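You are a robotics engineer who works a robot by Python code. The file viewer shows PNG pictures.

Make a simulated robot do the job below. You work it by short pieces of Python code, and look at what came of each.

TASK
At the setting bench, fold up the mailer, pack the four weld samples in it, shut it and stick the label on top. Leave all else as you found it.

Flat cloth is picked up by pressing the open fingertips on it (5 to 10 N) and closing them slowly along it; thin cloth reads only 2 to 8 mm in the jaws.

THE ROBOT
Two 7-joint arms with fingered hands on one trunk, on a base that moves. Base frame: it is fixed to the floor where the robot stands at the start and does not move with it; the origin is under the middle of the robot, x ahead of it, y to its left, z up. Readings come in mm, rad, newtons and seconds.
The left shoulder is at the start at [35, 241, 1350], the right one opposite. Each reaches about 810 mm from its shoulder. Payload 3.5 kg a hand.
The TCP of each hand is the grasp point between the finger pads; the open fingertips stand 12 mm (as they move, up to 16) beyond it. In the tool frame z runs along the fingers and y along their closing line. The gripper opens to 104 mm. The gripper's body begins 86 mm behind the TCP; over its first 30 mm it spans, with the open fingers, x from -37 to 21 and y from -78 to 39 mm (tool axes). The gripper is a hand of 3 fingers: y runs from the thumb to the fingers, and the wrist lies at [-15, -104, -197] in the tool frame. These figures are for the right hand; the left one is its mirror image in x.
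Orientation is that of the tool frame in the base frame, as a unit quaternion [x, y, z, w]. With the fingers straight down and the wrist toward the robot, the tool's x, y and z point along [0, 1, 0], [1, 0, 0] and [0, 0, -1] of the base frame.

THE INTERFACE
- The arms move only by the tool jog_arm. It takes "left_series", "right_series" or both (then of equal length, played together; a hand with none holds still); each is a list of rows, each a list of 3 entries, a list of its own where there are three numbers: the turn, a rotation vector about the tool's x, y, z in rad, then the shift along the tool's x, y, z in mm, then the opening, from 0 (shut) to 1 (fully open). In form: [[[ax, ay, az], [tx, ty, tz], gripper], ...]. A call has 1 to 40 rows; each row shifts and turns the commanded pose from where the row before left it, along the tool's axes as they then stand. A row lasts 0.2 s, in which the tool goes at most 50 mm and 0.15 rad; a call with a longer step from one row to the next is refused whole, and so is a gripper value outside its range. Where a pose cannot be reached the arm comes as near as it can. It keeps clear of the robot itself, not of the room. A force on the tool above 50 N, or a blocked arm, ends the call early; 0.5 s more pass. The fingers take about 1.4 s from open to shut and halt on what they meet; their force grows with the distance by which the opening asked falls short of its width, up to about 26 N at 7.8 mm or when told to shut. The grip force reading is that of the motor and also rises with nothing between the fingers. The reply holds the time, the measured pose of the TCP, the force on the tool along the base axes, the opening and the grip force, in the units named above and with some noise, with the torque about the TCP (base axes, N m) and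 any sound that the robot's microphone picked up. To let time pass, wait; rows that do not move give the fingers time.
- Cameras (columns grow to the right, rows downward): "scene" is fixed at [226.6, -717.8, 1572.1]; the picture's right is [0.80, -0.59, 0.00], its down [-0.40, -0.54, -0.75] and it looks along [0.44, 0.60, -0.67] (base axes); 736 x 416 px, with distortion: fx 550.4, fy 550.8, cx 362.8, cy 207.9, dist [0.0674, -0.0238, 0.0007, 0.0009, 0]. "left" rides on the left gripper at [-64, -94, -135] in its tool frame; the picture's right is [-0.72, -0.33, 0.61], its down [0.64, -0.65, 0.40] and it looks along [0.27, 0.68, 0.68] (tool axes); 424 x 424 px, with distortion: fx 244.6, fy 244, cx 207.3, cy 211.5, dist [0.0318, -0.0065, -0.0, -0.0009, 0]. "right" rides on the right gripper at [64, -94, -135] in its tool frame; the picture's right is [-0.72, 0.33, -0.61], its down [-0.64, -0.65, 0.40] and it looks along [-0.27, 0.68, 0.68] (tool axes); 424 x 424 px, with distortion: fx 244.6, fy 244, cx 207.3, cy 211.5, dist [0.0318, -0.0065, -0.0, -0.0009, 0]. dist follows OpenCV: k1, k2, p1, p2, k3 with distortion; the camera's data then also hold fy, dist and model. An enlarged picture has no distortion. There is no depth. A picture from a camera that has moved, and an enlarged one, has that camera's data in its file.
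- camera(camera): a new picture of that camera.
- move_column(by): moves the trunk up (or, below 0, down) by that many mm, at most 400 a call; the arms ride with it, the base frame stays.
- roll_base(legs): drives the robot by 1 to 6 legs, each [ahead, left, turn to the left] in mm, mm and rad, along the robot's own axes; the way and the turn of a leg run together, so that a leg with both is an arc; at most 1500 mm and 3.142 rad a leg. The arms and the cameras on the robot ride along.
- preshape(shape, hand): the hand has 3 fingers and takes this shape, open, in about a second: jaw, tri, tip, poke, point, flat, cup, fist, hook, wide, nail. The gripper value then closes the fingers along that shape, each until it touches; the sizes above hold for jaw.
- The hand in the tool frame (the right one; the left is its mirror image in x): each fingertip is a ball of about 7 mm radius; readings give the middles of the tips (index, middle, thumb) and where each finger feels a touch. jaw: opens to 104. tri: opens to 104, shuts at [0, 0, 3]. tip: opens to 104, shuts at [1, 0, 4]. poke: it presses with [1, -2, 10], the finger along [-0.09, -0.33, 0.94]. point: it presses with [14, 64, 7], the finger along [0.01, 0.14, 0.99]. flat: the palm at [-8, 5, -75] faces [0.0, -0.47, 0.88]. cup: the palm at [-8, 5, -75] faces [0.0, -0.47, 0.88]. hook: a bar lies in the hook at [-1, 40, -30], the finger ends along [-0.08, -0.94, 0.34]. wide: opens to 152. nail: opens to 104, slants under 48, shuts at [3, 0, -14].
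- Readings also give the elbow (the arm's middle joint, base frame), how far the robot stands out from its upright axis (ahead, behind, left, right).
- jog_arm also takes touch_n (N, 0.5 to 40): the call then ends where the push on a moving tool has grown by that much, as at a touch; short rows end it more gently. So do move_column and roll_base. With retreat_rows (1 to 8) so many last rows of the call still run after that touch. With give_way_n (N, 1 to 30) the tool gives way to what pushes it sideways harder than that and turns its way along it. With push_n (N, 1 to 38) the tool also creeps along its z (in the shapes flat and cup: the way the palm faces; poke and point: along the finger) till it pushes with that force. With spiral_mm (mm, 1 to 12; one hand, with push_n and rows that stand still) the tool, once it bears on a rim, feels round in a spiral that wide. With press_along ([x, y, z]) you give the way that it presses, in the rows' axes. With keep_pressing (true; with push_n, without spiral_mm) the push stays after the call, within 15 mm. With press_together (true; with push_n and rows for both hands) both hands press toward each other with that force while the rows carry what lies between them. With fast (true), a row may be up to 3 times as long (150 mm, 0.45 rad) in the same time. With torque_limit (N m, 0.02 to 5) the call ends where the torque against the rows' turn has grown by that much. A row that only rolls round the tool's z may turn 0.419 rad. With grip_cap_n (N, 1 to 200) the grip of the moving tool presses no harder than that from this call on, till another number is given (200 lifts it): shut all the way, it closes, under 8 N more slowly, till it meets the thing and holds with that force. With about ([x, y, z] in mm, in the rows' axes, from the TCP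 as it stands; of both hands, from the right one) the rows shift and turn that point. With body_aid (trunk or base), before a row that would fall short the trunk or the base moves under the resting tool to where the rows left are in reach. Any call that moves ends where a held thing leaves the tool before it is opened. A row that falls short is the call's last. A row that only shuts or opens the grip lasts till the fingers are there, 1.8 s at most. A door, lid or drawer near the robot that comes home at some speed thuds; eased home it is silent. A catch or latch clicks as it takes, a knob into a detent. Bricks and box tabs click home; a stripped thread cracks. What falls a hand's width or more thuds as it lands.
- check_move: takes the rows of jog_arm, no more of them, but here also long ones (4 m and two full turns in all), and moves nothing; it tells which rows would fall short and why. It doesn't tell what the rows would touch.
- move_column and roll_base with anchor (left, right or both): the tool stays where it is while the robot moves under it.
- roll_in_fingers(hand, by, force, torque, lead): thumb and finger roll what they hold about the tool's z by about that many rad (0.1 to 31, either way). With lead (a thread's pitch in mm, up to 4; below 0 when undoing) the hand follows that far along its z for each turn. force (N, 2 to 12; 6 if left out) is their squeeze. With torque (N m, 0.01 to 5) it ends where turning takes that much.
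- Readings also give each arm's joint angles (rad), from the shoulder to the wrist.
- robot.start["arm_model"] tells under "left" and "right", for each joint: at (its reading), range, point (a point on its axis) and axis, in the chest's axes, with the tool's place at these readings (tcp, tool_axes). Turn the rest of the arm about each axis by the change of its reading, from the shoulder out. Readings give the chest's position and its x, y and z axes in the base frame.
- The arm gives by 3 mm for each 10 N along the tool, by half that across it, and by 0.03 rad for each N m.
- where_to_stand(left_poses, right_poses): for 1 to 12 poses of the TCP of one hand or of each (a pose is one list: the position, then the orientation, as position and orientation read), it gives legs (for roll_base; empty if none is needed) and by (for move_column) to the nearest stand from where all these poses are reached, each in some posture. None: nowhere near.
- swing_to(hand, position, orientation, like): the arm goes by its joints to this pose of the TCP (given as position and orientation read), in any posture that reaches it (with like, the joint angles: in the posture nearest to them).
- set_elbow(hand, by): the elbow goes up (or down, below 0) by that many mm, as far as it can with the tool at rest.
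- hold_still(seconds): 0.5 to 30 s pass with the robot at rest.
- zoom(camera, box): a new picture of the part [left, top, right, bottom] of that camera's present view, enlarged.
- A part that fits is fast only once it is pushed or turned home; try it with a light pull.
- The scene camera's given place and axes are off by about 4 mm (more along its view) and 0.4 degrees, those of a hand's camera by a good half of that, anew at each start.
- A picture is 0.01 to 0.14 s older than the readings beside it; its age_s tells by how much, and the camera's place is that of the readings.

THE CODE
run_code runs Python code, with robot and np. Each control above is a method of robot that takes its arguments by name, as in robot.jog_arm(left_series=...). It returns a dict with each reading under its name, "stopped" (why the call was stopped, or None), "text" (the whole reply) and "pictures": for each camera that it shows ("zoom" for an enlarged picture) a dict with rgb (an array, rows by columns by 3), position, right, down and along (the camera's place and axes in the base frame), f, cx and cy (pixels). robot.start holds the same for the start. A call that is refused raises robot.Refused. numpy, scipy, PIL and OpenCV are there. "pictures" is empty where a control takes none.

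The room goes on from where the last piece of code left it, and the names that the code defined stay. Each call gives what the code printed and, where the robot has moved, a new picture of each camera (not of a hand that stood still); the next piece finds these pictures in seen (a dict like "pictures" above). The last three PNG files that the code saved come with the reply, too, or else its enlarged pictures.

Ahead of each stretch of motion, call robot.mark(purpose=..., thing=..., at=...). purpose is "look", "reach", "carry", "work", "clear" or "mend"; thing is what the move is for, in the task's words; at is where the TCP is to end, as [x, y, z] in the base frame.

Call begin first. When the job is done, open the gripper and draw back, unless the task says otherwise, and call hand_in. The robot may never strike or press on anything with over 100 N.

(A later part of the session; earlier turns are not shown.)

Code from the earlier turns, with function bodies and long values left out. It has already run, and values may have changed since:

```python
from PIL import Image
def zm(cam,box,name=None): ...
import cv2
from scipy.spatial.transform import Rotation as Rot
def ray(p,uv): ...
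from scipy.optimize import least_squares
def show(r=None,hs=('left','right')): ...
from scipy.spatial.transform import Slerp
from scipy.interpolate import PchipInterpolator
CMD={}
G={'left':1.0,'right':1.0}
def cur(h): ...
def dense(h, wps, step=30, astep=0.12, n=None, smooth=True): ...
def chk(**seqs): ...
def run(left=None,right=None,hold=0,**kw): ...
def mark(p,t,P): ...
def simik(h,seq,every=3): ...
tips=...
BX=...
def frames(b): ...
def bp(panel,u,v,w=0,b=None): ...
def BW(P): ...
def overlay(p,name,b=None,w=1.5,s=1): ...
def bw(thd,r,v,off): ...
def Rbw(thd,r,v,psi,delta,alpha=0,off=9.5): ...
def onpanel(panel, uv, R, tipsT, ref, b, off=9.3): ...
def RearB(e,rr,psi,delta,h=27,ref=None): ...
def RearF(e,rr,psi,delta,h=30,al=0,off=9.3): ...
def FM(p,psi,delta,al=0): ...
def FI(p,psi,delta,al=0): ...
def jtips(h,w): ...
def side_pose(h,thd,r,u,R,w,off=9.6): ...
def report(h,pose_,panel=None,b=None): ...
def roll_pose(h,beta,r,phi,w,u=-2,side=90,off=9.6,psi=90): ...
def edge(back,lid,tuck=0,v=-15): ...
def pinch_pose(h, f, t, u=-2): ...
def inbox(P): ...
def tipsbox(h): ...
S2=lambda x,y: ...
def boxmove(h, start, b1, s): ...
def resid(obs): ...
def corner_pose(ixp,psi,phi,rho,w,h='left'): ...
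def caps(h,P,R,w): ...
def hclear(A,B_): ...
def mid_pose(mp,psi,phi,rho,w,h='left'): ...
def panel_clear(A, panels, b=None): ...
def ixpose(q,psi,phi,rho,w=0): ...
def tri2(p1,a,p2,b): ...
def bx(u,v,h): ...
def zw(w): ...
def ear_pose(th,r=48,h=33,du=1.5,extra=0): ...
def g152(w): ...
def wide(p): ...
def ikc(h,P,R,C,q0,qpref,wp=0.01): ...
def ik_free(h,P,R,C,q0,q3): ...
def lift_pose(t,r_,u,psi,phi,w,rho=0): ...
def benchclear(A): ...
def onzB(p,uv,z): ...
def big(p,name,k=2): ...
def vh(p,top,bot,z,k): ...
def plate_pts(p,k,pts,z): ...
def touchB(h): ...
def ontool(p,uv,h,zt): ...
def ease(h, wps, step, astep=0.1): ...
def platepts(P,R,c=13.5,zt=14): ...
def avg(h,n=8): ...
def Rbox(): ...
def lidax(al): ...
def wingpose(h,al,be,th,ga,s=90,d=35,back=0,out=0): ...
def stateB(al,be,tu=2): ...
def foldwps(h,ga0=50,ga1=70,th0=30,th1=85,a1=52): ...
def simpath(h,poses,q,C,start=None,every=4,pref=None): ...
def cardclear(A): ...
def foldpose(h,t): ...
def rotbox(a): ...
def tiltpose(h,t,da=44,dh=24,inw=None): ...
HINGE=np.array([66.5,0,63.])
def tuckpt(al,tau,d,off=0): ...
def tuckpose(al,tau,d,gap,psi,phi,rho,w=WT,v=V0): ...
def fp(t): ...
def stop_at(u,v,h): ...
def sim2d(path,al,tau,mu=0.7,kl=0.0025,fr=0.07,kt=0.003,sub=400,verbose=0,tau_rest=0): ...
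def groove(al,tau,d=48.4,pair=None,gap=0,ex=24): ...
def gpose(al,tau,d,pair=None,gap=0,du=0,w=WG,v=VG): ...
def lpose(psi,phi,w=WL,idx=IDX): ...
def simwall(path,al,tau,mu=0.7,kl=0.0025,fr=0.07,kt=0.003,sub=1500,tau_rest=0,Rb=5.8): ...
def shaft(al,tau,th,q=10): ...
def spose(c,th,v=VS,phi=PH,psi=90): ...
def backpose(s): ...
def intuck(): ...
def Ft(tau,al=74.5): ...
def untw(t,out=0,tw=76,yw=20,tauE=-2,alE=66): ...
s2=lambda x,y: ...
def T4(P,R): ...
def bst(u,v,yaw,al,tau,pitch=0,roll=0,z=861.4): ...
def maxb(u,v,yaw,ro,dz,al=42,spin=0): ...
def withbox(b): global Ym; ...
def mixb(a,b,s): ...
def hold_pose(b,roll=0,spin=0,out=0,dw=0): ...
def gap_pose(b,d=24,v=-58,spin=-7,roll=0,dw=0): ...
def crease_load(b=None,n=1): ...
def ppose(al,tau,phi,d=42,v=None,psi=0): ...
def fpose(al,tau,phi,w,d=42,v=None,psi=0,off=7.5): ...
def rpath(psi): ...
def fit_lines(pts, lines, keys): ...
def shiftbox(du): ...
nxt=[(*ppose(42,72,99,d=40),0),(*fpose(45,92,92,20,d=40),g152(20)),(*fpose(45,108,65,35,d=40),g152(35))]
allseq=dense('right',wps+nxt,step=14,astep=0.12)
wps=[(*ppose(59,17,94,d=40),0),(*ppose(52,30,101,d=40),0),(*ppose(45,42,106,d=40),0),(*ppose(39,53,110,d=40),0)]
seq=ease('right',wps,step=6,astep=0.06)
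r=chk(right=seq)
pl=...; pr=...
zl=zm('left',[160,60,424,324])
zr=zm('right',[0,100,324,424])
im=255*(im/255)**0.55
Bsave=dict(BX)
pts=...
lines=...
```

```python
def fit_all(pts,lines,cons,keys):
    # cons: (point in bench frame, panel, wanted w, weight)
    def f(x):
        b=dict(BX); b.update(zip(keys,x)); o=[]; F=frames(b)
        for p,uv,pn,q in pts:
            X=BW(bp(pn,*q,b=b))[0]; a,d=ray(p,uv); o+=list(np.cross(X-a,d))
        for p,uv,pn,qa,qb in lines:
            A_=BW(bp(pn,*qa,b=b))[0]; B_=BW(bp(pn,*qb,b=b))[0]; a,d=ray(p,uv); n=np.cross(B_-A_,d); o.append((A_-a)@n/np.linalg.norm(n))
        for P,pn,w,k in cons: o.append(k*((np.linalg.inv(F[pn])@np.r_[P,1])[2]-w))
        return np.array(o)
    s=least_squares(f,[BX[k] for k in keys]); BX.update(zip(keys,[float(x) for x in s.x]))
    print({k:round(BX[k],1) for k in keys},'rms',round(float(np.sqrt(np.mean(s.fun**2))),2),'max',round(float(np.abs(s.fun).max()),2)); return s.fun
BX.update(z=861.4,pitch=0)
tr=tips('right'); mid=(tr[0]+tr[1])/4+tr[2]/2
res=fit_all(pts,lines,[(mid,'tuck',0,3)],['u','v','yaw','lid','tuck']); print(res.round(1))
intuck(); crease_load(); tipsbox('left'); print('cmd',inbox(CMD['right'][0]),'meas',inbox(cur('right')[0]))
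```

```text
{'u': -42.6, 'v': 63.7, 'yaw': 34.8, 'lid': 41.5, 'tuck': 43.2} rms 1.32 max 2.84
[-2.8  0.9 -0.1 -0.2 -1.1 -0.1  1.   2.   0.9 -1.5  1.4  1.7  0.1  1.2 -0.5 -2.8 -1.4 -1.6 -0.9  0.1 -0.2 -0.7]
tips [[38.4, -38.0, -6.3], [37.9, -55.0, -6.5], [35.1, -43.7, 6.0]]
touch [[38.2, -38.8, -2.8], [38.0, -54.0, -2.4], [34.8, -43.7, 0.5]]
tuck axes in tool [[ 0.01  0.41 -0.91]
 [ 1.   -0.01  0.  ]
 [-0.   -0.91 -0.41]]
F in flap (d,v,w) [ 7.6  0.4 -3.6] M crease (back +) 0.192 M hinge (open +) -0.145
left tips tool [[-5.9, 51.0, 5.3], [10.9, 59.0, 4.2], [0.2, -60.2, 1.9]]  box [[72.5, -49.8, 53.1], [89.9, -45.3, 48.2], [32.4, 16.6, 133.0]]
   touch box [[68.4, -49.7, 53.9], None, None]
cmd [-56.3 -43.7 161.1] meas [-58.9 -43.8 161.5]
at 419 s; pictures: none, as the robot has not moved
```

```python
Ym=BX['yaw']; VP=-44.5
def addb(Pose,du,dh): return Pose[0]+bx(du,0,dh)-bx(0,0,0),Pose[1]
wps=[(*addb(ppose(41.5,57,109,d=36),4,-1),0),(*addb(ppose(41,72,106.5,d=35),4.5,-1),0)]
print([benchclear(caps('right',w[0],w[1],3)) for w in wps],[inbox(w[0]) for w in wps])
seq=ease('right',wps,step=3.5,astep=0.06)
r=chk(right=seq)
if 'every row' in r['text']:
    mark('work','mailer tuck flap',wps[-1][0])
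    run(right=seq)
    BX.update(lid=40.5,tuck=72)
    show(); intuck(); tipsbox('right'); tipsbox('left'); crease_load()
    pr=robot.camera(camera='right')['pictures']['right']; pl=robot.camera(camera='left')['pictures']['left']
    def gam(p,name,g=0.6):
        im=np.asarray(p['rgb']).astype(float); im=255*(im/255)**g; Image.fromarray(cv2.resize(im.astype(np.uint8),None,fx=2,fy=2,interpolation=cv2.INTER_CUBIC)).save(name)
    gam(pr,'r.png'); overlay(pl,'ov_l.png',s=2)
```

```text
[15.1, 15.3] [array([-54. , -43.5, 152.6]), array([-49.3, -43.5, 145.1])]
check 8 rows: every row is in reach
right fingertips at the last pose, as now bent (base frame): [[566.0, -324.0, 1014.0], [578.0, -334.0, 1014.0], [571.0, -326.0, 1001.0]]
t 421.0 stopped: None
left P [ 16.3  81.3 953.6] z [-0.66  0.23 -0.71] y [ 0.67 -0.24 -0.7 ] F [ 6.   3.4 -1.3] T [ 0.11 -0.19  0.18] w 101.3 g 0.1
   elbow [-104.9  275.6 1221.2] q [ 1.2  -0.02 -1.45  0.92  1.23 -1.52  0.58]
right P [ -59.1   -1.  1007.3] z [0.79 0.54 0.28] y [-0.23 -0.16  0.96] F [-4.9 -3.8  4.4] T [-0.   -0.08 -0.03] w 0.0 g 12.0
   elbow [-320.8 -242.1 1048.3] q [ 0.16  0.3  -1.01  1.04  0.47  1.64 -0.16]
   > left_touch: [[-9.8, 49.9, 5.9], -, -]
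   > right_touch: [[6.4, 2.9, 4.6], [-10.0, 1.5, 4.7], [-0.6, -1.4, 2.7]]
   > right joints allow a turn about the tool's z of: [5.76, -5.934]
tips [[30.0, -38.1, -4.6], [30.8, -54.3, -4.7], [32.7, -43.3, 8.1]]
touch [[30.3, -37.4, -1.2], [30.5, -53.8, 0.2], [32.7, -44.3, 2.9]]
tuck axes in tool [[-0.   -0.11 -0.99]
 [ 1.   -0.   -0.  ]
 [-0.   -0.99  0.11]]
right tips tool [[5.7, 6.3, 4.5], [-10.5, 6.3, 3.8], [0.4, -6.6, 3.3]]  box [[-47.9, -38.1, 153.2], [-48.7, -54.3, 153.0], [-45.5, -43.3, 140.5]]
   touch box [[-46.9, -37.4, 150.0], [-46.5, -53.8, 148.6], [-47.5, -44.3, 145.3]]
left tips tool [[-5.8, 50.5, 4.4], [10.9, 59.0, 4.2], [0.2, -60.2, 1.9]]  box [[73.0, -49.4, 53.7], [90.2, -44.7, 47.9], [32.7, 16.9, 133.0]]
   touch box [[68.9, -50.5, 53.1], None, None]
F in flap (d,v,w) [ 4.  -0.3 -6.5] M crease (back +) 0.167 M hinge (open +) -0.066
at 421 s; pictures: scene, right, r.png, ov_l.png
```

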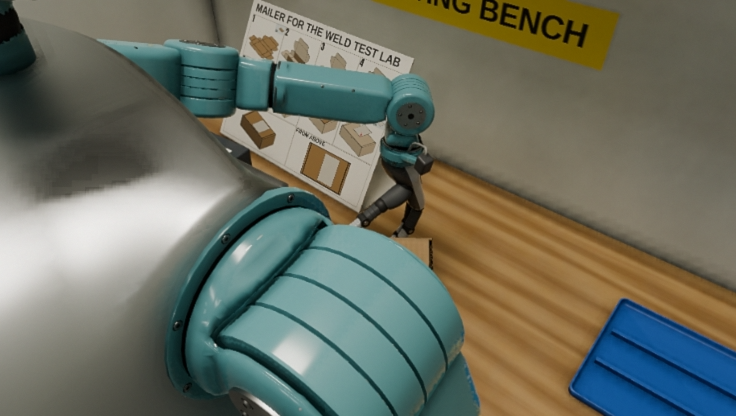

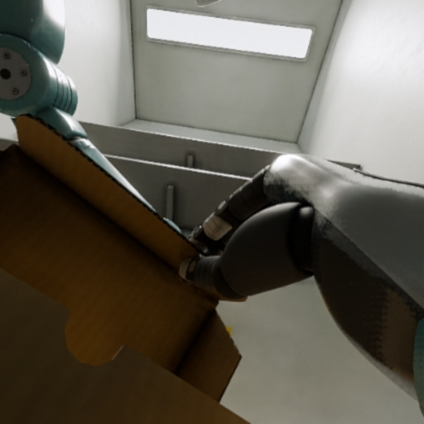

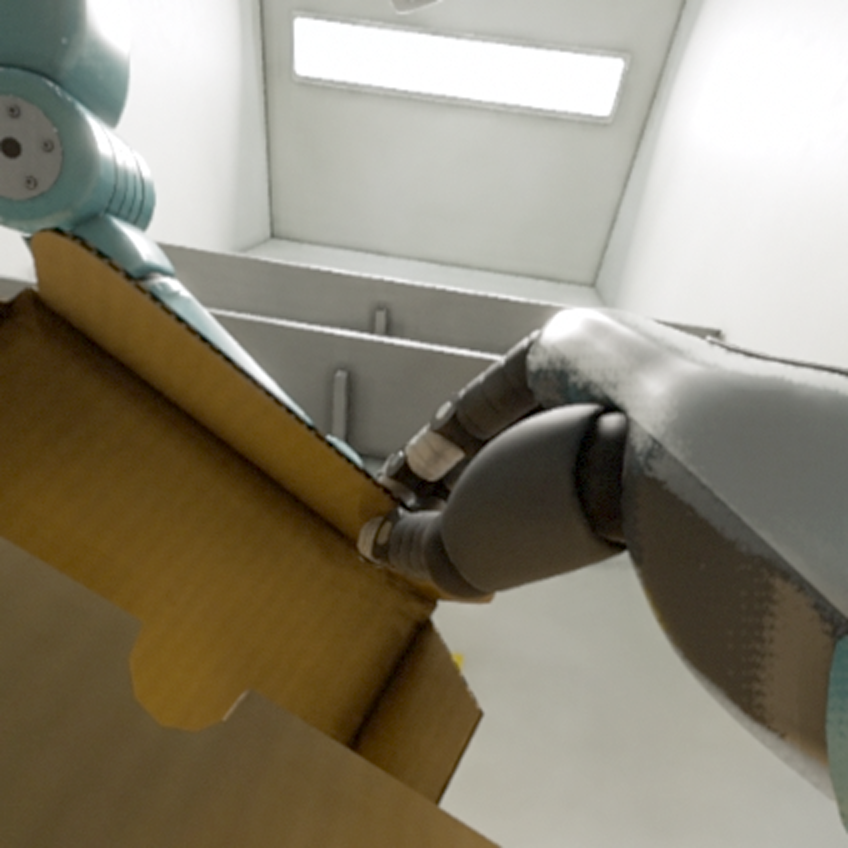

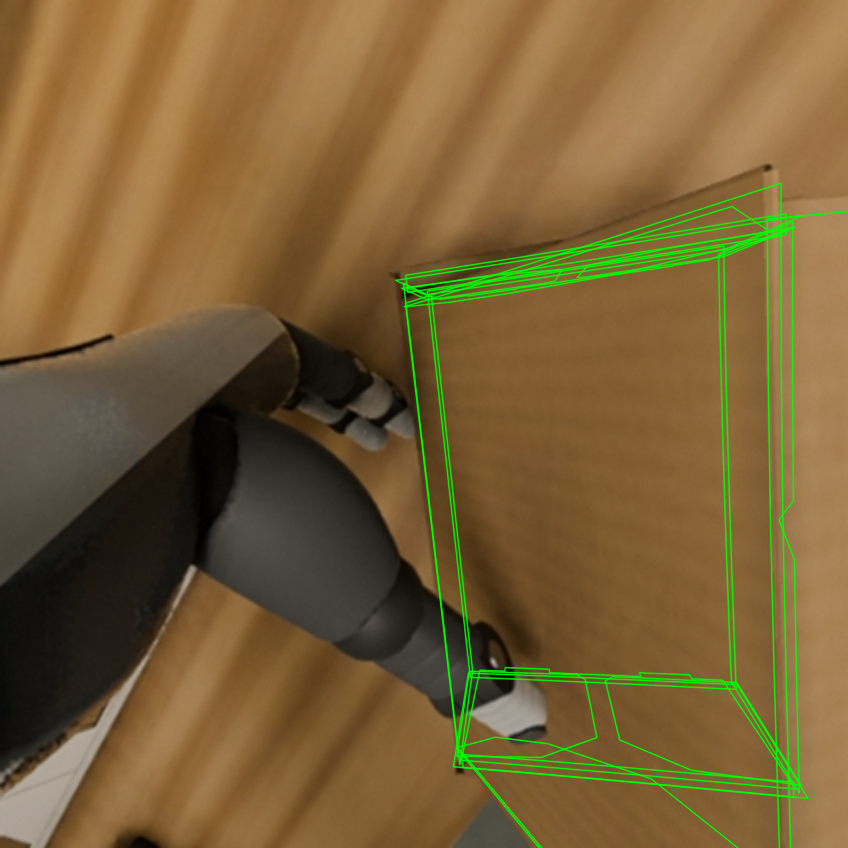

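```python
pts=[(pl,s2(769,167),'lid',(258,-98,-1.5)),(pl,s2(397,275),'back',(130,-106.5,0)),(pl,s2(459,770),'back',(130,106.5,0)),(pr,s2(436,613),'lid',(259.5,-97.5,0)),(pr,s2(482,713),'wingR',(234,-151,0)),(pr,s2(29,289),'lid',(259.5,97.5,0))]
lines=[(pr,s2(270,392),'tuck',(317,-70,0),(317,70,0)),(pr,s2(160,300),'tuck',(317,-70,0),(317,70,0)),(pr,s2(200,427),'lid',(259.5,-97,1.5),(259.5,97,1.5)),
       (pr,s2(60,573),'front',(-129.5,-100,-1.5),(-129.5,100,-1.5)),(pr,s2(400,785),'front',(-129.5,-100,-1.5),(-129.5,100,-1.5))]
tr=tips('right'); mid=(tr[0]+tr[1])/4+tr[2]/2
res=fit_all(pts,lines,[(mid,'tuck',0,3)],['u','v','yaw','lid','tuck']); print(res.round(1)); Ym=BX['yaw']
intuck(); crease_load(); print('cmd',inbox(CMD['right'][0]),'meas',inbox(cur('right')[0]))
for al,tau,ph,d in [(39,87,104.5,33),(39,98,102.5,32.5)]:
    P,R=addb(ppose(al,tau,ph,d=d),2.5,-1); A=caps('right',P,R,3); print(inbox(P),benchclear(A),panel_clear(A,['front'],stateB(al,90,tau)),panel_clear(A[30:],['tuck'],stateB(al,90,tau)))
```

```text
{'u': -41.4, 'v': 63.2, 'yaw': 35.0, 'lid': 39.3, 'tuck': 77.5} rms 1.44 max 3.65
[-2.8  1.8 -0.6 -0.8 -0.2 -0.2  0.4  2.1  1.4 -1.9  3.6  1.5  0.2  0.6 -0.5  0.1  0.1 -0.1 -1.5 -1.1 -2.6  0.1 -0.5 -1.3]
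tips [[33.0, -36.8, -6.6], [33.8, -53.0, -6.7], [36.6, -42.1, 5.8]]
touch [[33.5, -36.1, -3.2], [33.8, -52.5, -1.9], [36.2, -43.1, 0.6]]
tuck axes in tool [[-0.01 -0.19 -0.98]
 [ 1.   -0.   -0.01]
 [ 0.   -0.98  0.19]]
F in flap (d,v,w) [ 3.5 -0.2 -6.8] M crease (back +) 0.191 M hinge (open +) -0.063
cmd [-50.2 -42.2 145.1] meas [-51.3 -42.4 145.9]
[-42.4 -43.5 142.4] 12.7 (26.1, 'front') (1.0, 'tuck')
[-37.9 -43.5 138.2] 12.8 (22.5, 'front') (-1.5, 'tuck')
at 421 s; pictures: none, as the robot has not moved
```

```python
def thumbcaps(P,R,w):
    t=w/2+7; k=(104-w)/104; th=[(0,-t,2.6),(0,-t-2-12*k,-18+3*k),(0,-t+6-26*k,-45),(0,-28,-80)]; out=[]
    for a,b,r_ in zip(th[:-1],th[1:],(7,10.5,17)):
        for q in np.linspace(P+R@np.array(a,float),P+R@np.array(b,float),8): out.append([*q,r_])
    return np.array(out)
plan=[(39,101,102,3,31),(39,102,98,14,30.5),(39,103,88,28,29),(39.5,105,74,38,27.5),(42,106,62,42,26),(50,107,58,42,25),(58,107,57,42,24),(66,107,57,42,23),(73,100,55,42,22)]
for al,tau,ph,w,d in plan:
    P,R=fpose(al,tau,ph,w,d=d,off=6.5); b=stateB(al,90,tau); A=caps('right',P,R,w); T_=thumbcaps(P,R,w)
    print((al,tau,ph,w),inbox(P).round(),'tip',tuckpt(al,tau,57.5)[[0,2]].round(),'bench',benchclear(A),'front',panel_clear(A,['front'],b)[0],'thumb-flap',panel_clear(T_,['tuck'],b)[0])
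```

```text
(39, 101, 102, 3) [-42. -44. 135.] tip [-52. 120.] bench 15.6 front 20.8 thumb-flap -2.4
(39, 102, 98, 14) [-41. -44. 130.] tip [-51. 119.] bench 22.6 front 16.3 thumb-flap 3.5
(39, 103, 88, 28) [-43. -44. 124.] tip [-50. 118.] bench 46.0 front 18.5 thumb-flap 9.9
(39.5, 105, 74, 38) [-48. -44. 120.] tip [-49. 116.] bench 81.5 front 18.0 thumb-flap 14.1
(42, 106, 62, 42) [-56. -44. 118.] tip [-51. 110.] bench 83.4 front 21.8 thumb-flap 17.5
(50, 107, 58, 42) [-67. -44. 104.] tip [-55.  93.] bench 72.1 front 12.2 thumb-flap 20.1
(58, 107, 57, 42) [-74. -44.  89.] tip [-58.  76.] bench 57.3 front 11.5 thumb-flap 23.4
(66, 107, 57, 42) [-80. -44.  72.] tip [-59.  59.] bench 40.8 front 16.7 thumb-flap 27.3
(73, 100, 55, 42) [-86. -43.  59.] tip [-64.  44.] bench 28.6 front 10.0 thumb-flap 28.0
at 421 s; pictures: none, as the robot has not moved
```

```python
wps=[(*addb(ppose(39,90,104,d=33.5),2,-1),0),(*addb(ppose(39,101,102,d=33),2,-1),0)]
for al,tau,ph,w,d in plan[1:5]: wps.append((*fpose(al,tau,ph,w,d=d,off=4),g152(w)))
seq=dense('right',wps[:2],step=3.5,astep=0.05)
sv=(CMD['right'],G['right']); CMD['right']=seq[-1][:2]; G['right']=3/152.
seq2=ease('right',wps[2:],step=5,astep=0.085); CMD['right'],G['right']=sv
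print(len(seq),len(seq2),[round(s[2]*152) for s in seq2])
r=chk(right=seq+seq2)
if 'every row' in r['text']:
    mark('work','mailer tuck flap',wps[-1][0])
    run(right=seq+seq2,grip_cap_n=7)
    BX.update(lid=41.5,tuck=106)
    show(); intuck(); tipsbox('right'); tipsbox('left'); crease_load()
    pr=robot.camera(camera='right')['pictures']['right']; pl=robot.camera(camera='left')['pictures']['left']
    gam(pr,'r.png'); overlay(pr,'ov_r.png',s=2); overlay(pl,'ov_l.png',s=2)
```

```text
5 12 [5, 9, 15, 21, 27, 31, 34, 37, 39, 40, 41, 42]
check 17 rows: every row is in reach
right fingertips at the last pose, as now bent (base frame): [[566.0, -324.0, 981.0], [578.0, -334.0, 981.0], [566.0, -333.0, 970.0]]
t 424.9 stopped: None
left P [ 15.9  80.8 953.9] z [-0.66  0.23 -0.71] y [ 0.67 -0.24 -0.7 ] F [ 3.9  2.9 -0.9] T [ 0.11 -0.14  0.15] w 101.4 g 0.0
   elbow [-104.9  275.6 1221.2] q [ 1.2  -0.02 -1.45  0.92  1.23 -1.52  0.57]
right P [-60.   -2.9 980.6] z [ 0.72  0.51 -0.46] y [0.38 0.26 0.89] F [-3.9 -3.4  3.7] T [ 0.19 -0.1   0.01] w 42.0 g 0.0
   elbow [-399.4 -343.  1088. ] q [-0.14  0.65 -0.84  1.88  0.89  0.56 -0.57]
   > left_touch: [[-9.8, 48.6, 7.9], -, -]
   > right_touch: [[9.7, 29.0, 12.3], -, -]
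   > right joints allow a turn about the tool's z of: [1.222, -3.84]
tips [[23.9, -37.7, -4.9], [24.0, -54.0, -4.7], [79.5, -44.3, -1.0]]
touch [[21.5, -33.9, 3.4]]
tuck axes in tool [[-0.01 -1.   -0.08]
 [ 1.   -0.01  0.  ]
 [-0.   -0.08  1.  ]]
right tips tool [[5.9, 27.2, 3.9], [-10.4, 27.2, 4.0], [-1.0, -28.5, 3.5]]  box [[-37.0, -37.7, 141.5], [-36.9, -54.0, 141.4], [-63.2, -44.3, 92.3]]
   touch box [[-28.7, -33.9, 139.2], None, None]
left tips tool [[-6.3, 50.4, 5.3], [10.9, 59.0, 4.2], [0.2, -60.2, 1.9]]  box [[70.6, -48.3, 53.4], [88.6, -43.9, 48.1], [31.5, 17.8, 133.3]]
   touch box [[66.0, -47.8, 52.8], None, None]
F in flap (d,v,w) [-0.4 -0.6 -6.4] M crease (back +) 0.14 M hinge (open +) -0.038
at 425 s; pictures: scene, right, r.png, ov_r.png, ov_l.png
```

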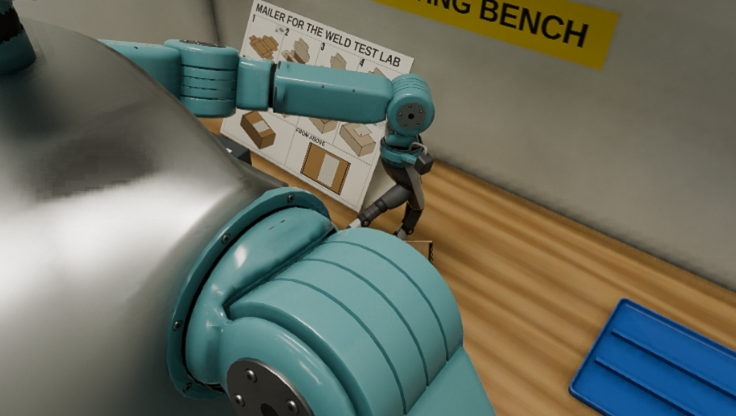

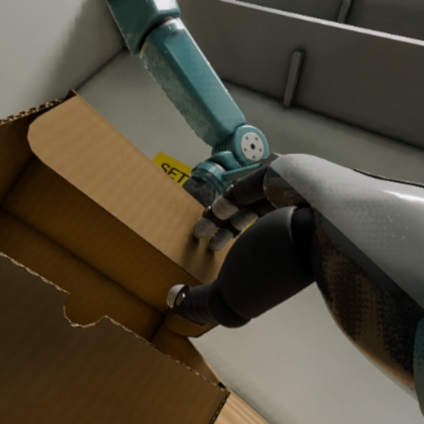

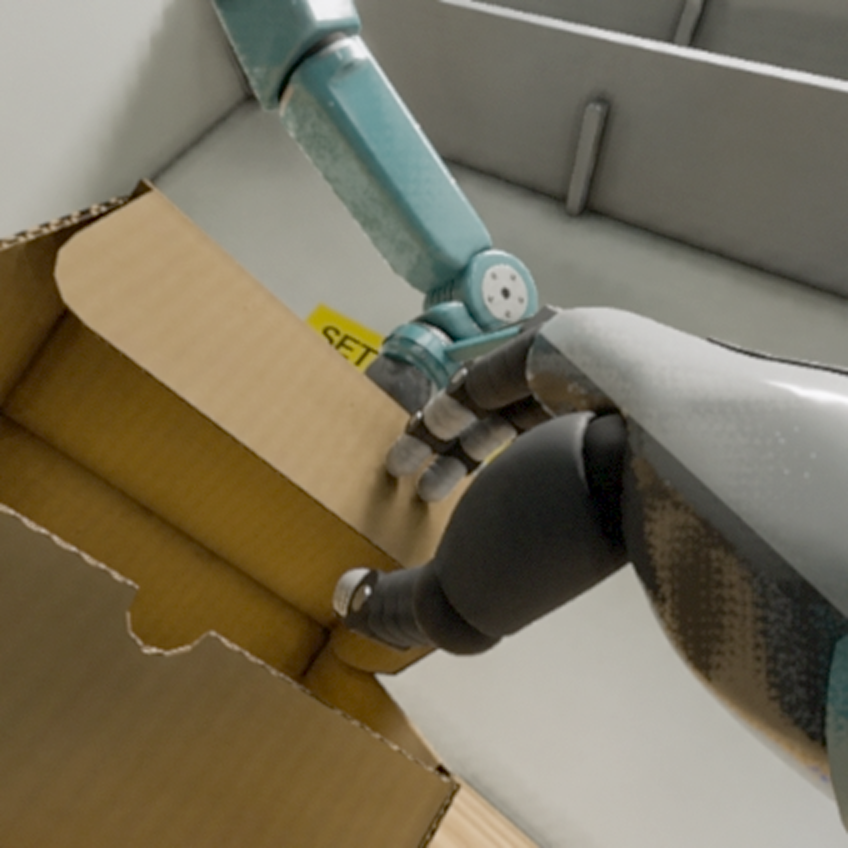

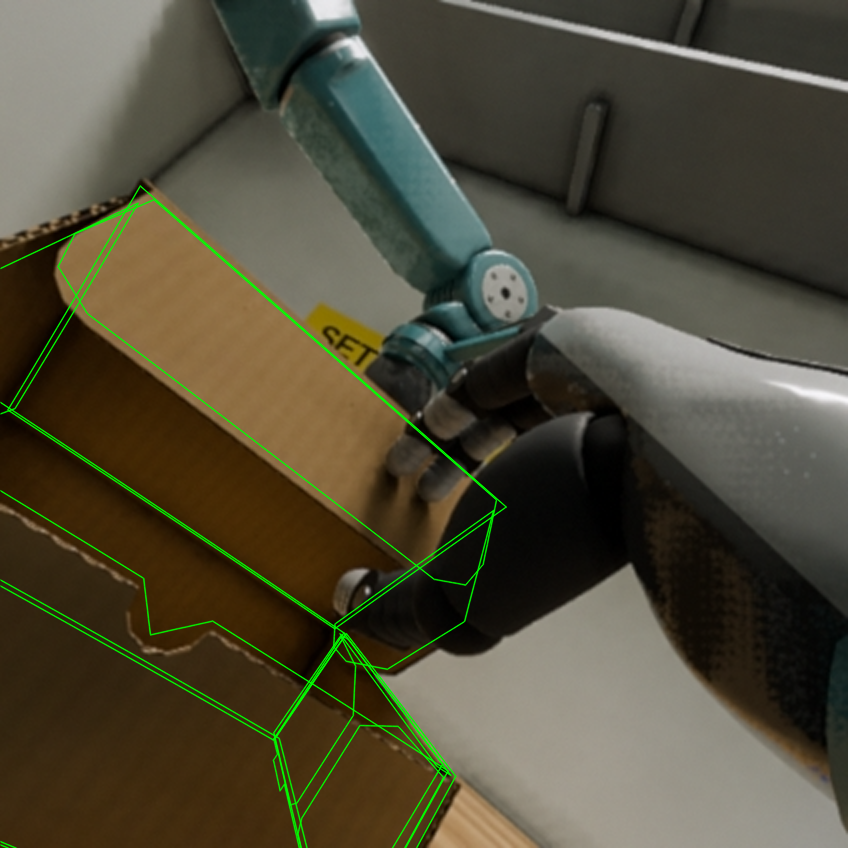

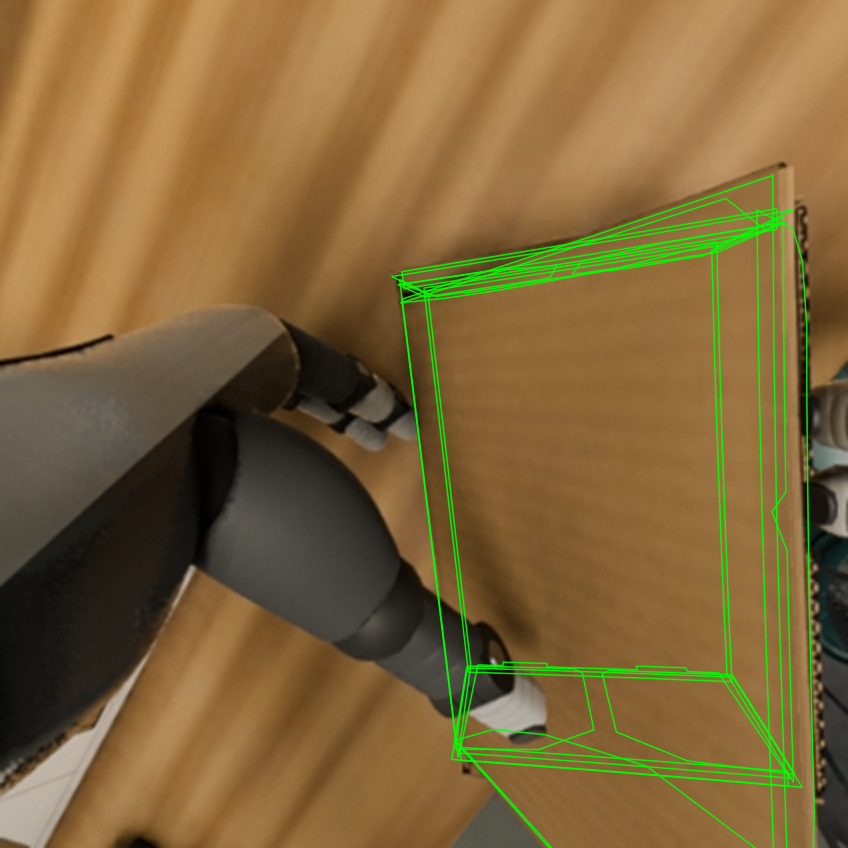

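```python
pts=[(pl,s2(784,164),'lid',(258,-98,-1.5)),(pl,s2(401,276),'back',(130,-106.5,0)),(pl,s2(466,771),'back',(130,106.5,0)),(pr,s2(146,180),'lid',(259.5,97.5,0)),(pr,s2(457,783),'front',(-129.5,-105,-1.5)),
     (pr,s2(137,586),'front',(-129.5,11,-1.5)),(pr,s2(213,632),'front',(-129.5,-11,-1.5)),(pr,s2(3,413),'back',(130,97,1.5)),(pr,s2(333,628),'back',(130,-97,1.5))]
lines=[(pr,s2(270,468),'tuck',(317,-70,-1.5),(317,70,-1.5)),(pr,s2(130,359),'tuck',(317,-70,-1.5),(317,70,-1.5)),(pr,s2(390,556),'tuck',(317,-70,-1.5),(317,70,-1.5)),(pr,s2(250,273),'tuck',(259.5,-97,-1.5),(259.5,97,-1.5)),
       (pr,s2(60,541),'front',(-129.5,-100,-1.5),(-129.5,100,-1.5)),(pr,s2(330,704),'front',(-129.5,-100,-1.5),(-129.5,100,-1.5))]
tr=tips('right'); mid=(tr[0]+tr[1])/2
res=fit_all(pts,lines,[(mid,'tuck',-8,1.5)],['u','v','yaw','lid','tuck']); print(res.round(1)); Ym=BX['yaw']
intuck(); crease_load(); tipsbox('right'); tipsbox('left'); print('cmd',inbox(CMD['right'][0]),'meas',inbox(cur('right')[0]))
overlay(pr,'ov_r.png',s=2)
```

```text
{'u': -45.0, 'v': 61.1, 'yaw': 35.5, 'lid': 40.7, 'tuck': 120.5} rms 0.95 max 2.43
[-1.7  0.8 -0.2  0.4 -0.8  0.   2.3  2.3  0.4  0.2  0.2 -0.9 -0.   0.1 -0.1 -0.4  0.5  0.5 -0.4  0.4 -0.4 -2.4  0.8 -1.6 -0.3  0.8  0.8 -0.4  0.5
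  0.6 -1.  -0.9 -0.4  0.5]
tips [[22.6, -37.8, -7.7], [22.7, -54.1, -7.7], [77.5, -44.2, -17.1]]
touch [[22.1, -34.0, 0.9]]
tuck axes in tool [[-0.01 -0.99  0.16]
 [ 1.   -0.01 -0.01]
 [ 0.01  0.16  0.99]]
F in flap (d,v,w) [-1.9 -0.5 -6.1] M crease (back +) 0.138 M hinge (open +) -0.053
right tips tool [[5.9, 27.2, 3.9], [-10.4, 27.2, 4.0], [-1.0, -28.5, 3.5]]  box [[-33.2, -37.8, 141.5], [-33.2, -54.1, 141.4], [-59.4, -44.2, 92.3]]
   touch box [[-24.9, -34.0, 139.2], None, None]
left tips tool [[-6.3, 50.4, 5.3], [10.9, 59.0, 4.2], [0.2, -60.2, 1.9]]  box [[74.3, -49.3, 53.4], [92.4, -45.1, 48.1], [35.8, 17.1, 133.3]]
   touch box [[69.7, -48.7, 52.8], None, None]
cmd [-50.1 -43.4 116.4] meas [-49.3 -43.4 119.2]
at 425 s; pictures: ov_r.png
```

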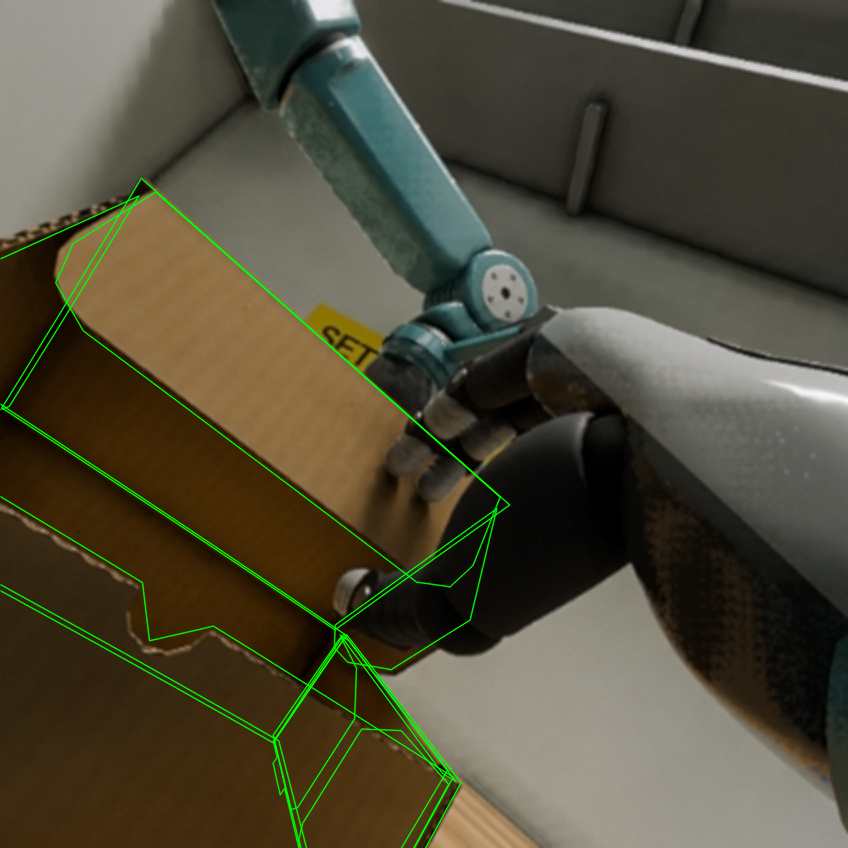

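```python
from scipy.optimize import brentq
IDXc=inbox(CMD['left'][0]+CMD['left'][1]@jtips('left',104)[0]); print('nominal index',IDXc)
dL=inbox(cur('left')[0])-inbox(CMD['left'][0]); print('left meas-cmd',dL)
def lid_gap(P,R,al):
    t=inbox(P+R@np.array([0.2,-60.2,1.9]))+np.array([0.5,0,-3.5])-HINGE; a=np.radians(al); return t[0]*np.cos(a)+t[2]*np.sin(a), -t[0]*np.sin(a)+t[2]*np.cos(a)
def lfol(al,psi,gap=8,idx=None):
    idx=IDXc if idx is None else idx
    ph=brentq(lambda p: lid_gap(*lpose(psi,p,idx=idx),al)[0]-gap,-70,20); return (*lpose(psi,ph,idx=idx),ph)
def rfol(al,tau,ph,d,w=42): return addb(fpose(al,tau,ph,w,d=d,off=8),0,-1.3)
print('now',lid_gap(*CMD['left'],41),inbox(rfol(41,120,62,22.6)[0]),inbox(CMD['right'][0]))
ST=[(46,-50,10,116,60,23),(53,-45,8,112,58,24),(60,-41,7,110,57,25),(68,-38,6,108,57,25),(76,-36,6,100,55,22)]
for al,psi,gap,tau,ph,d in ST:
    PL,RL,p=lfol(al,psi,gap); PR,RR=rfol(al,tau,ph,d); b=stateB(al,90,tau); AL=caps('left',PL,RL,104); AR=caps('right',PR,RR,42)
    print(al,round(p,1),'lever',round(lid_gap(PL,RL,al)[1]),'L',panel_clear(AL,['back'],b)[0],panel_clear(AL,['lid'],b)[0],'R front',panel_clear(AR,['front'],b)[0],'bench',benchclear(AR),'hands',round(hclear(AL,AR)),'tip',tuckpt(al,tau,57.5)[[0,2]].round())
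def both(st,per=3,first=None):
    L=dense('left',[(*lfol(al,psi,gap)[:2],None) for al,psi,gap,*_ in st],n=400,step=1e9,astep=1e9) if False else None
    keysL=[CMD['left']]+[lfol(al,psi,gap)[:2] for al,psi,gap,*_ in st]; keysR=[CMD['right']]+[rfol(s[0],s[3],s[4],s[5]) for s in st]
    n=per*len(st)+2; w=np.ones(n); w[0]=w[-1]=.35; w[1]=w[-2]=.75; ts=np.cumsum(w)/w.sum()*len(st); ts=np.clip(ts,0,len(st)); out=[]
    for K,h in ((keysL,'left'),(keysR,'right')):
        x=np.arange(len(K)); P=PchipInterpolator(x,np.array([k[0] for k in K]))(ts); R=Slerp(x,Rot.from_matrix([k[1] for k in K]))(ts).as_matrix()
        out.append([(P[i],R[i],G[h]) for i in range(n)])
    return out
sl_,sr_=both(ST); r=chk(left=sl_,right=sr_)
```

```text
nominal index [ 76. -52.  52.]
left meas-cmd [ 2.  -2.3 -3.4]
now (np.float64(22.32797097158423), np.float64(74.18375354846884)) [-50.  -43.5 117.8] [-50.1 -43.4 116.4]
46 -36.7 lever 73 L 0.9 2.4 R front 14.5 bench 76.8 hands 69 tip [-44.  98.]
53 -33.0 lever 75 L 1.0 0.7 R front 8.6 bench 64.8 hands 70 tip [-52.  85.]
60 -29.0 lever 77 L 1.0 -0.0 R front 13.5 bench 50.4 hands 69 tip [-56.  71.]
68 -23.8 lever 79 L 1.1 -0.8 R front 16.1 bench 33.1 hands 68 tip [-58.  54.]
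76 -18.7 lever 81 L 1.1 -0.6 R front 1.9 bench 20.4 hands 68 tip [-63.  37.]
check 17 rows: every row is in reach
left fingertips at the last pose, as now bent (base frame): [[643.0, -242.0, 913.0], [647.0, -224.0, 911.0], [542.0, -264.0, 951.0]]
right fingertips at the last pose, as now bent (base frame): [[550.0, -344.0, 932.0], [564.0, -354.0, 933.0], [535.0, -374.0, 888.0]]
at 425 s; pictures: scene
```

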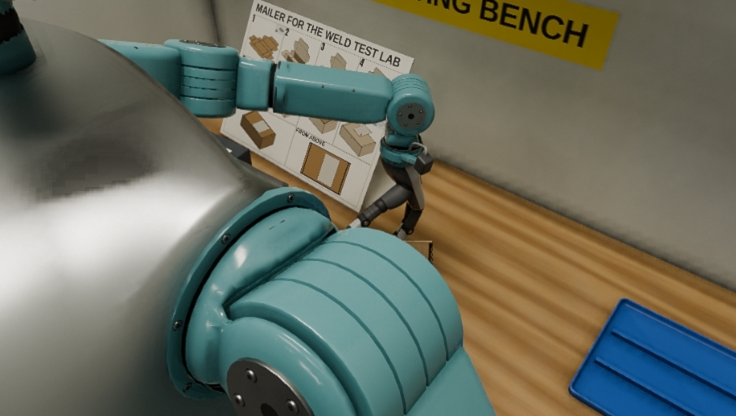

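```python
sl_,sr_=both(ST[:3])
mark('work','mailer lid',sr_[-1][0])
run(left=sl_,right=sr_)
BX.update(lid=59.5,tuck=110)
show(); intuck(); tipsbox('right'); tipsbox('left'); crease_load()
pr=robot.camera(camera='right')['pictures']['right']; pl=robot.camera(camera='left')['pictures']['left']
gam(pr,'r.png'); overlay(pr,'ov_r.png',s=2); overlay(pl,'ov_l.png',s=2)
```

```text
t 427.6 stopped: None
left P [  1.6  73.3 943.7] z [-0.48  0.03 -0.88] y [ 0.87 -0.09 -0.48] F [2.3 4.3 3.3] T [0.04 0.1  0.02] w 101.4 g 0.1
   elbow [-113.8  339.3 1206.2] q [ 1.15  0.2  -1.51  1.42  0.99 -1.4   1.14]
right P [-83.  -18.7 944.1] z [ 0.68  0.49 -0.54] y [0.45 0.31 0.84] F [-2.4 -2.8  1.2] T [ 0.05 -0.07  0.02] w 41.5 g 0.0
   elbow [-407.8 -352.2 1095.2] q [-0.18  0.69 -0.85  1.84  0.88  0.56 -0.55]
   > left_touch: [[-8.4, 45.5, 6.7], -, [-2.9, -58.8, 7.0]]
   > right_touch: [[10.0, 29.2, 12.5], -, -]
   > left joints allow a turn about the tool's z of: [1.571, -1.222]
   > right joints allow a turn about the tool's z of: [1.396, -4.014]
tips [[26.3, -37.1, -9.0], [26.4, -53.4, -9.0], [77.5, -43.8, -31.1]]
touch [[27.8, -33.0, -0.3]]
tuck axes in tool [[-0.01 -0.92  0.39]
 [ 1.   -0.    0.  ]
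 [ 0.    0.39  0.92]]
right tips tool [[5.9, 27.2, 3.9], [-10.4, 27.2, 4.0], [-1.0, -28.5, 3.5]]  box [[-59.2, -37.1, 103.4], [-59.1, -53.4, 103.3], [-89.8, -43.8, 56.9]]
   touch box [[-50.9, -33.0, 100.5], None, None]
left tips tool [[-5.5, 48.9, 5.1], [10.9, 59.0, 4.2], [0.2, -60.2, 1.9]]  box [[71.8, -47.9, 54.3], [89.5, -41.6, 50.0], [4.7, 18.3, 109.7]]
   touch box [[67.1, -47.6, 54.6], None, [1.7, 16.7, 104.6]]
F in flap (d,v,w) [-0.6 -0.9 -3.8] M crease (back +) 0.114 M hinge (open +) 0.016
at 428 s; pictures: scene, right, left, r.png, ov_r.png, ov_l.png
```

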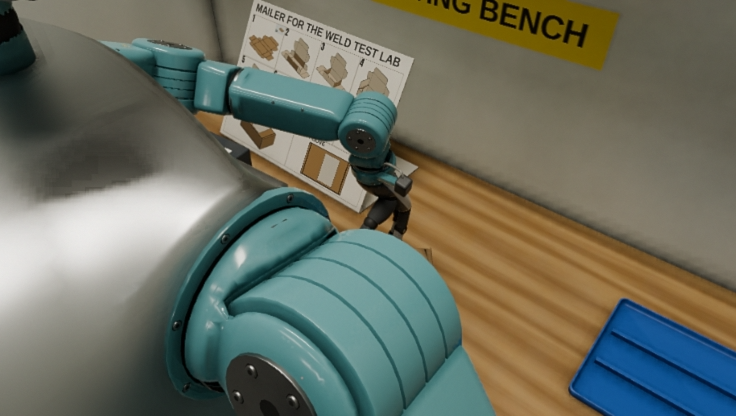

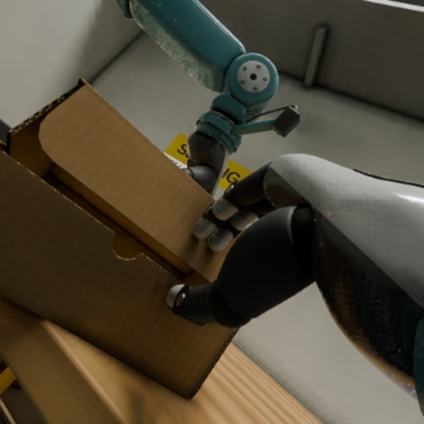

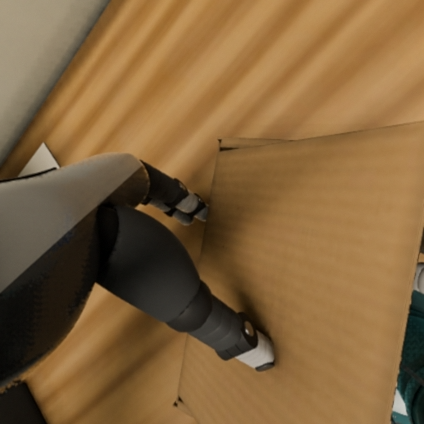

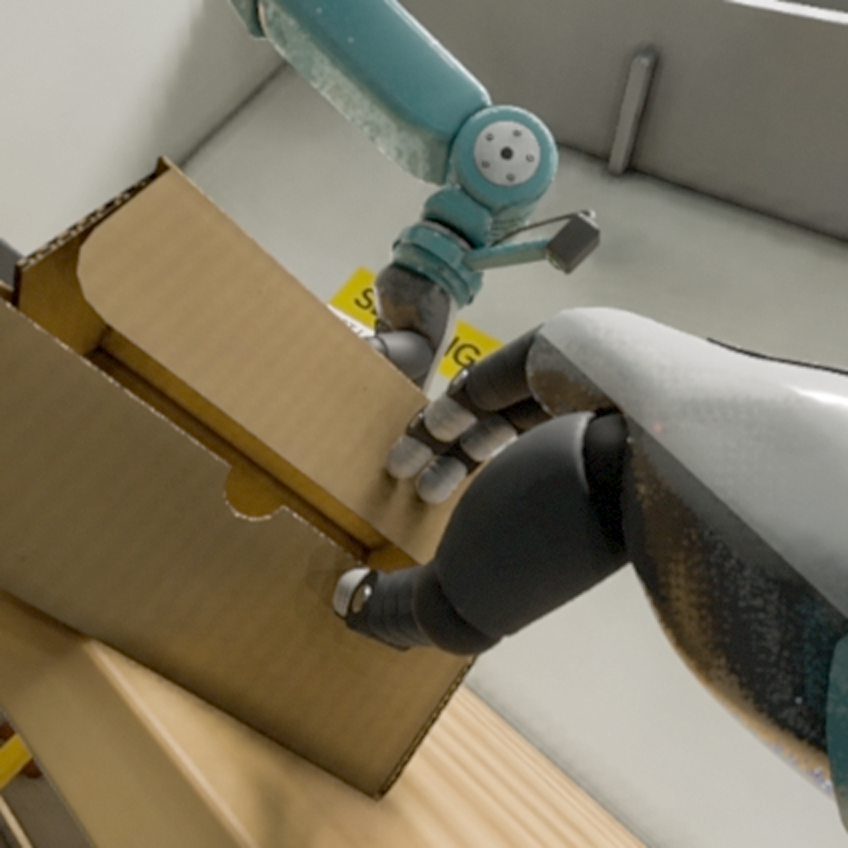

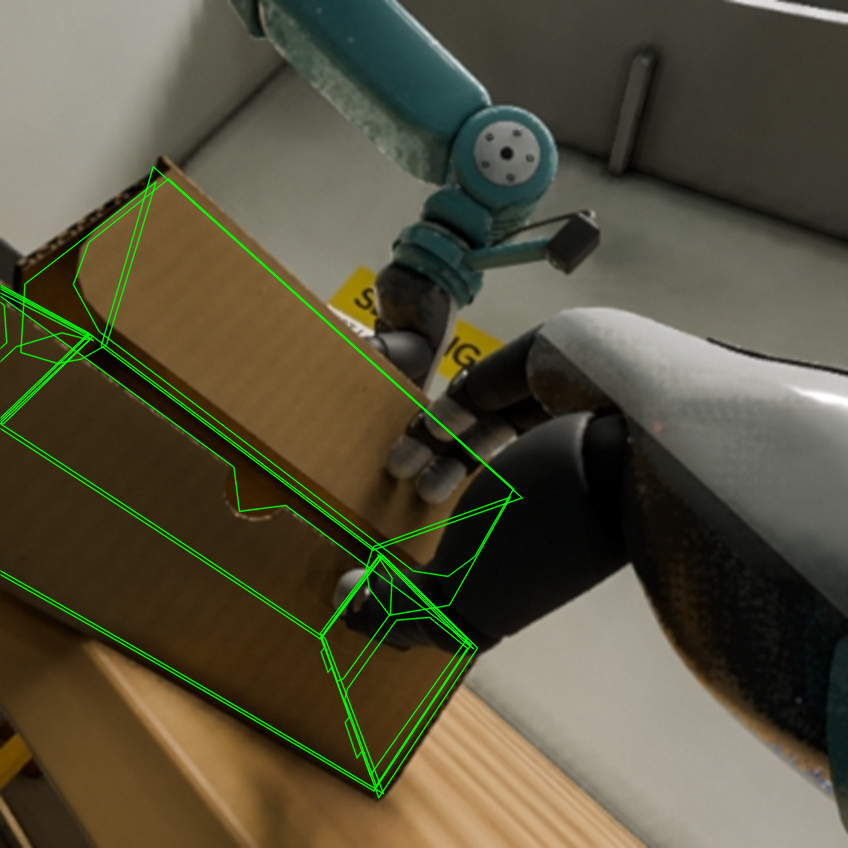

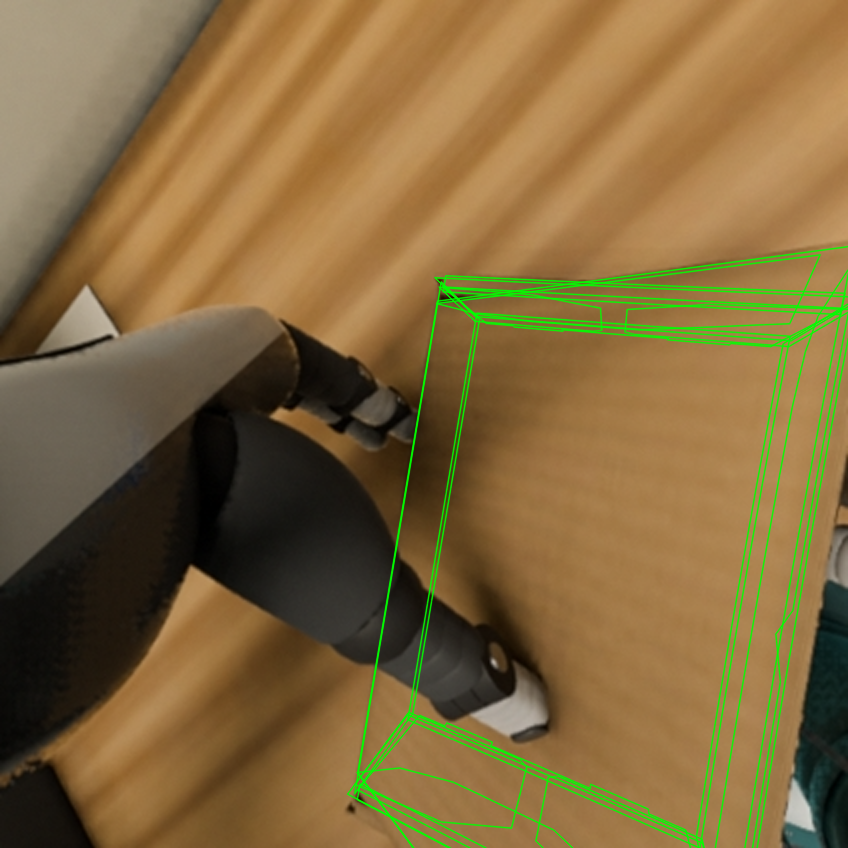

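```python
ST2=[(66,-39,5.5,110,57,26),(73,-37,5,106,56,22)]
sl_,sr_=both(ST2,per=2)
for (PL,RL,_),(PR,RR,_) in list(zip(sl_,sr_))[-1:]:
    print(panel_clear(caps('right',PR,RR,42),['front'],stateB(73,90,105)),benchclear(caps('right',PR,RR,42)))
mark('work','mailer lid',sr_[-1][0])
run(left=sl_,right=sr_)
BX.update(lid=71.5,tuck=106)
show(); intuck(); tipsbox('right'); tipsbox('left'); crease_load()
pr=robot.camera(camera='right')['pictures']['right']; pl=robot.camera(camera='left')['pictures']['left']
gam(pr,'r.png'); overlay(pr,'ov_r.png',s=2)
```

```text
(7.9, 'front') 25.9
t 429.3 stopped: None
left P [ -5.4  69.6 936.8] z [-0.35  0.   -0.94] y [ 0.94 -0.03 -0.35] F [2.2 4.5 6.2] T [-0.02  0.29 -0.11] w 92.3 g 0.0
   elbow [-121.8  351.4 1197.1] q [ 1.11  0.23 -1.55  1.57  0.8  -1.4   1.35]
right P [-90.1 -24.3 917.1] z [ 0.67  0.48 -0.56] y [0.46 0.32 0.83] F [-2.3 -1.9 -1.8] T [-0.02 -0.02  0.  ] w 39.9 g 0.2
   elbow [-406.7 -349.5 1095.1] q [-0.17  0.68 -0.89  1.76  0.84  0.61 -0.51]
   > left_touch: [[-9.3, 47.2, 6.4], -, [-2.3, -62.0, 8.0]]
   > right_touch: [[8.4, 28.3, 12.6], -, -]
   > left joints allow a turn about the tool's z of: [2.094, -1.396]
   > right joints allow a turn about the tool's z of: [1.571, -4.712]
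tips [[28.9, -38.2, -10.4], [27.5, -53.9, -10.0], [74.3, -44.3, -40.1]]
touch [[31.1, -35.1, -2.1]]
tuck axes in tool [[-0.   -0.85  0.53]
 [ 1.   -0.    0.  ]
 [ 0.    0.53  0.85]]
right tips tool [[5.3, 25.7, 4.4], [-10.4, 27.2, 4.0], [-1.0, -28.5, 3.5]]  box [[-68.2, -38.2, 74.5], [-67.6, -53.9, 75.9], [-99.4, -44.3, 30.2]]
   touch box [[-59.9, -35.1, 72.0], None, None]
left tips tool [[-6.3, 51.1, 5.4], [10.9, 59.0, 4.2], [0.0, -57.8, 0.9]]  box [[70.1, -48.8, 52.5], [86.7, -39.8, 50.8], [-6.3, 16.8, 94.7]]
   touch box [[65.1, -48.8, 53.0], None, [-12.8, 18.7, 89.6]]
F in flap (d,v,w) [ 1.9 -0.2 -3. ] M crease (back +) 0.085 M hinge (open +) -0.258
at 430 s; pictures: scene, right, left, r.png, ov_r.png
```

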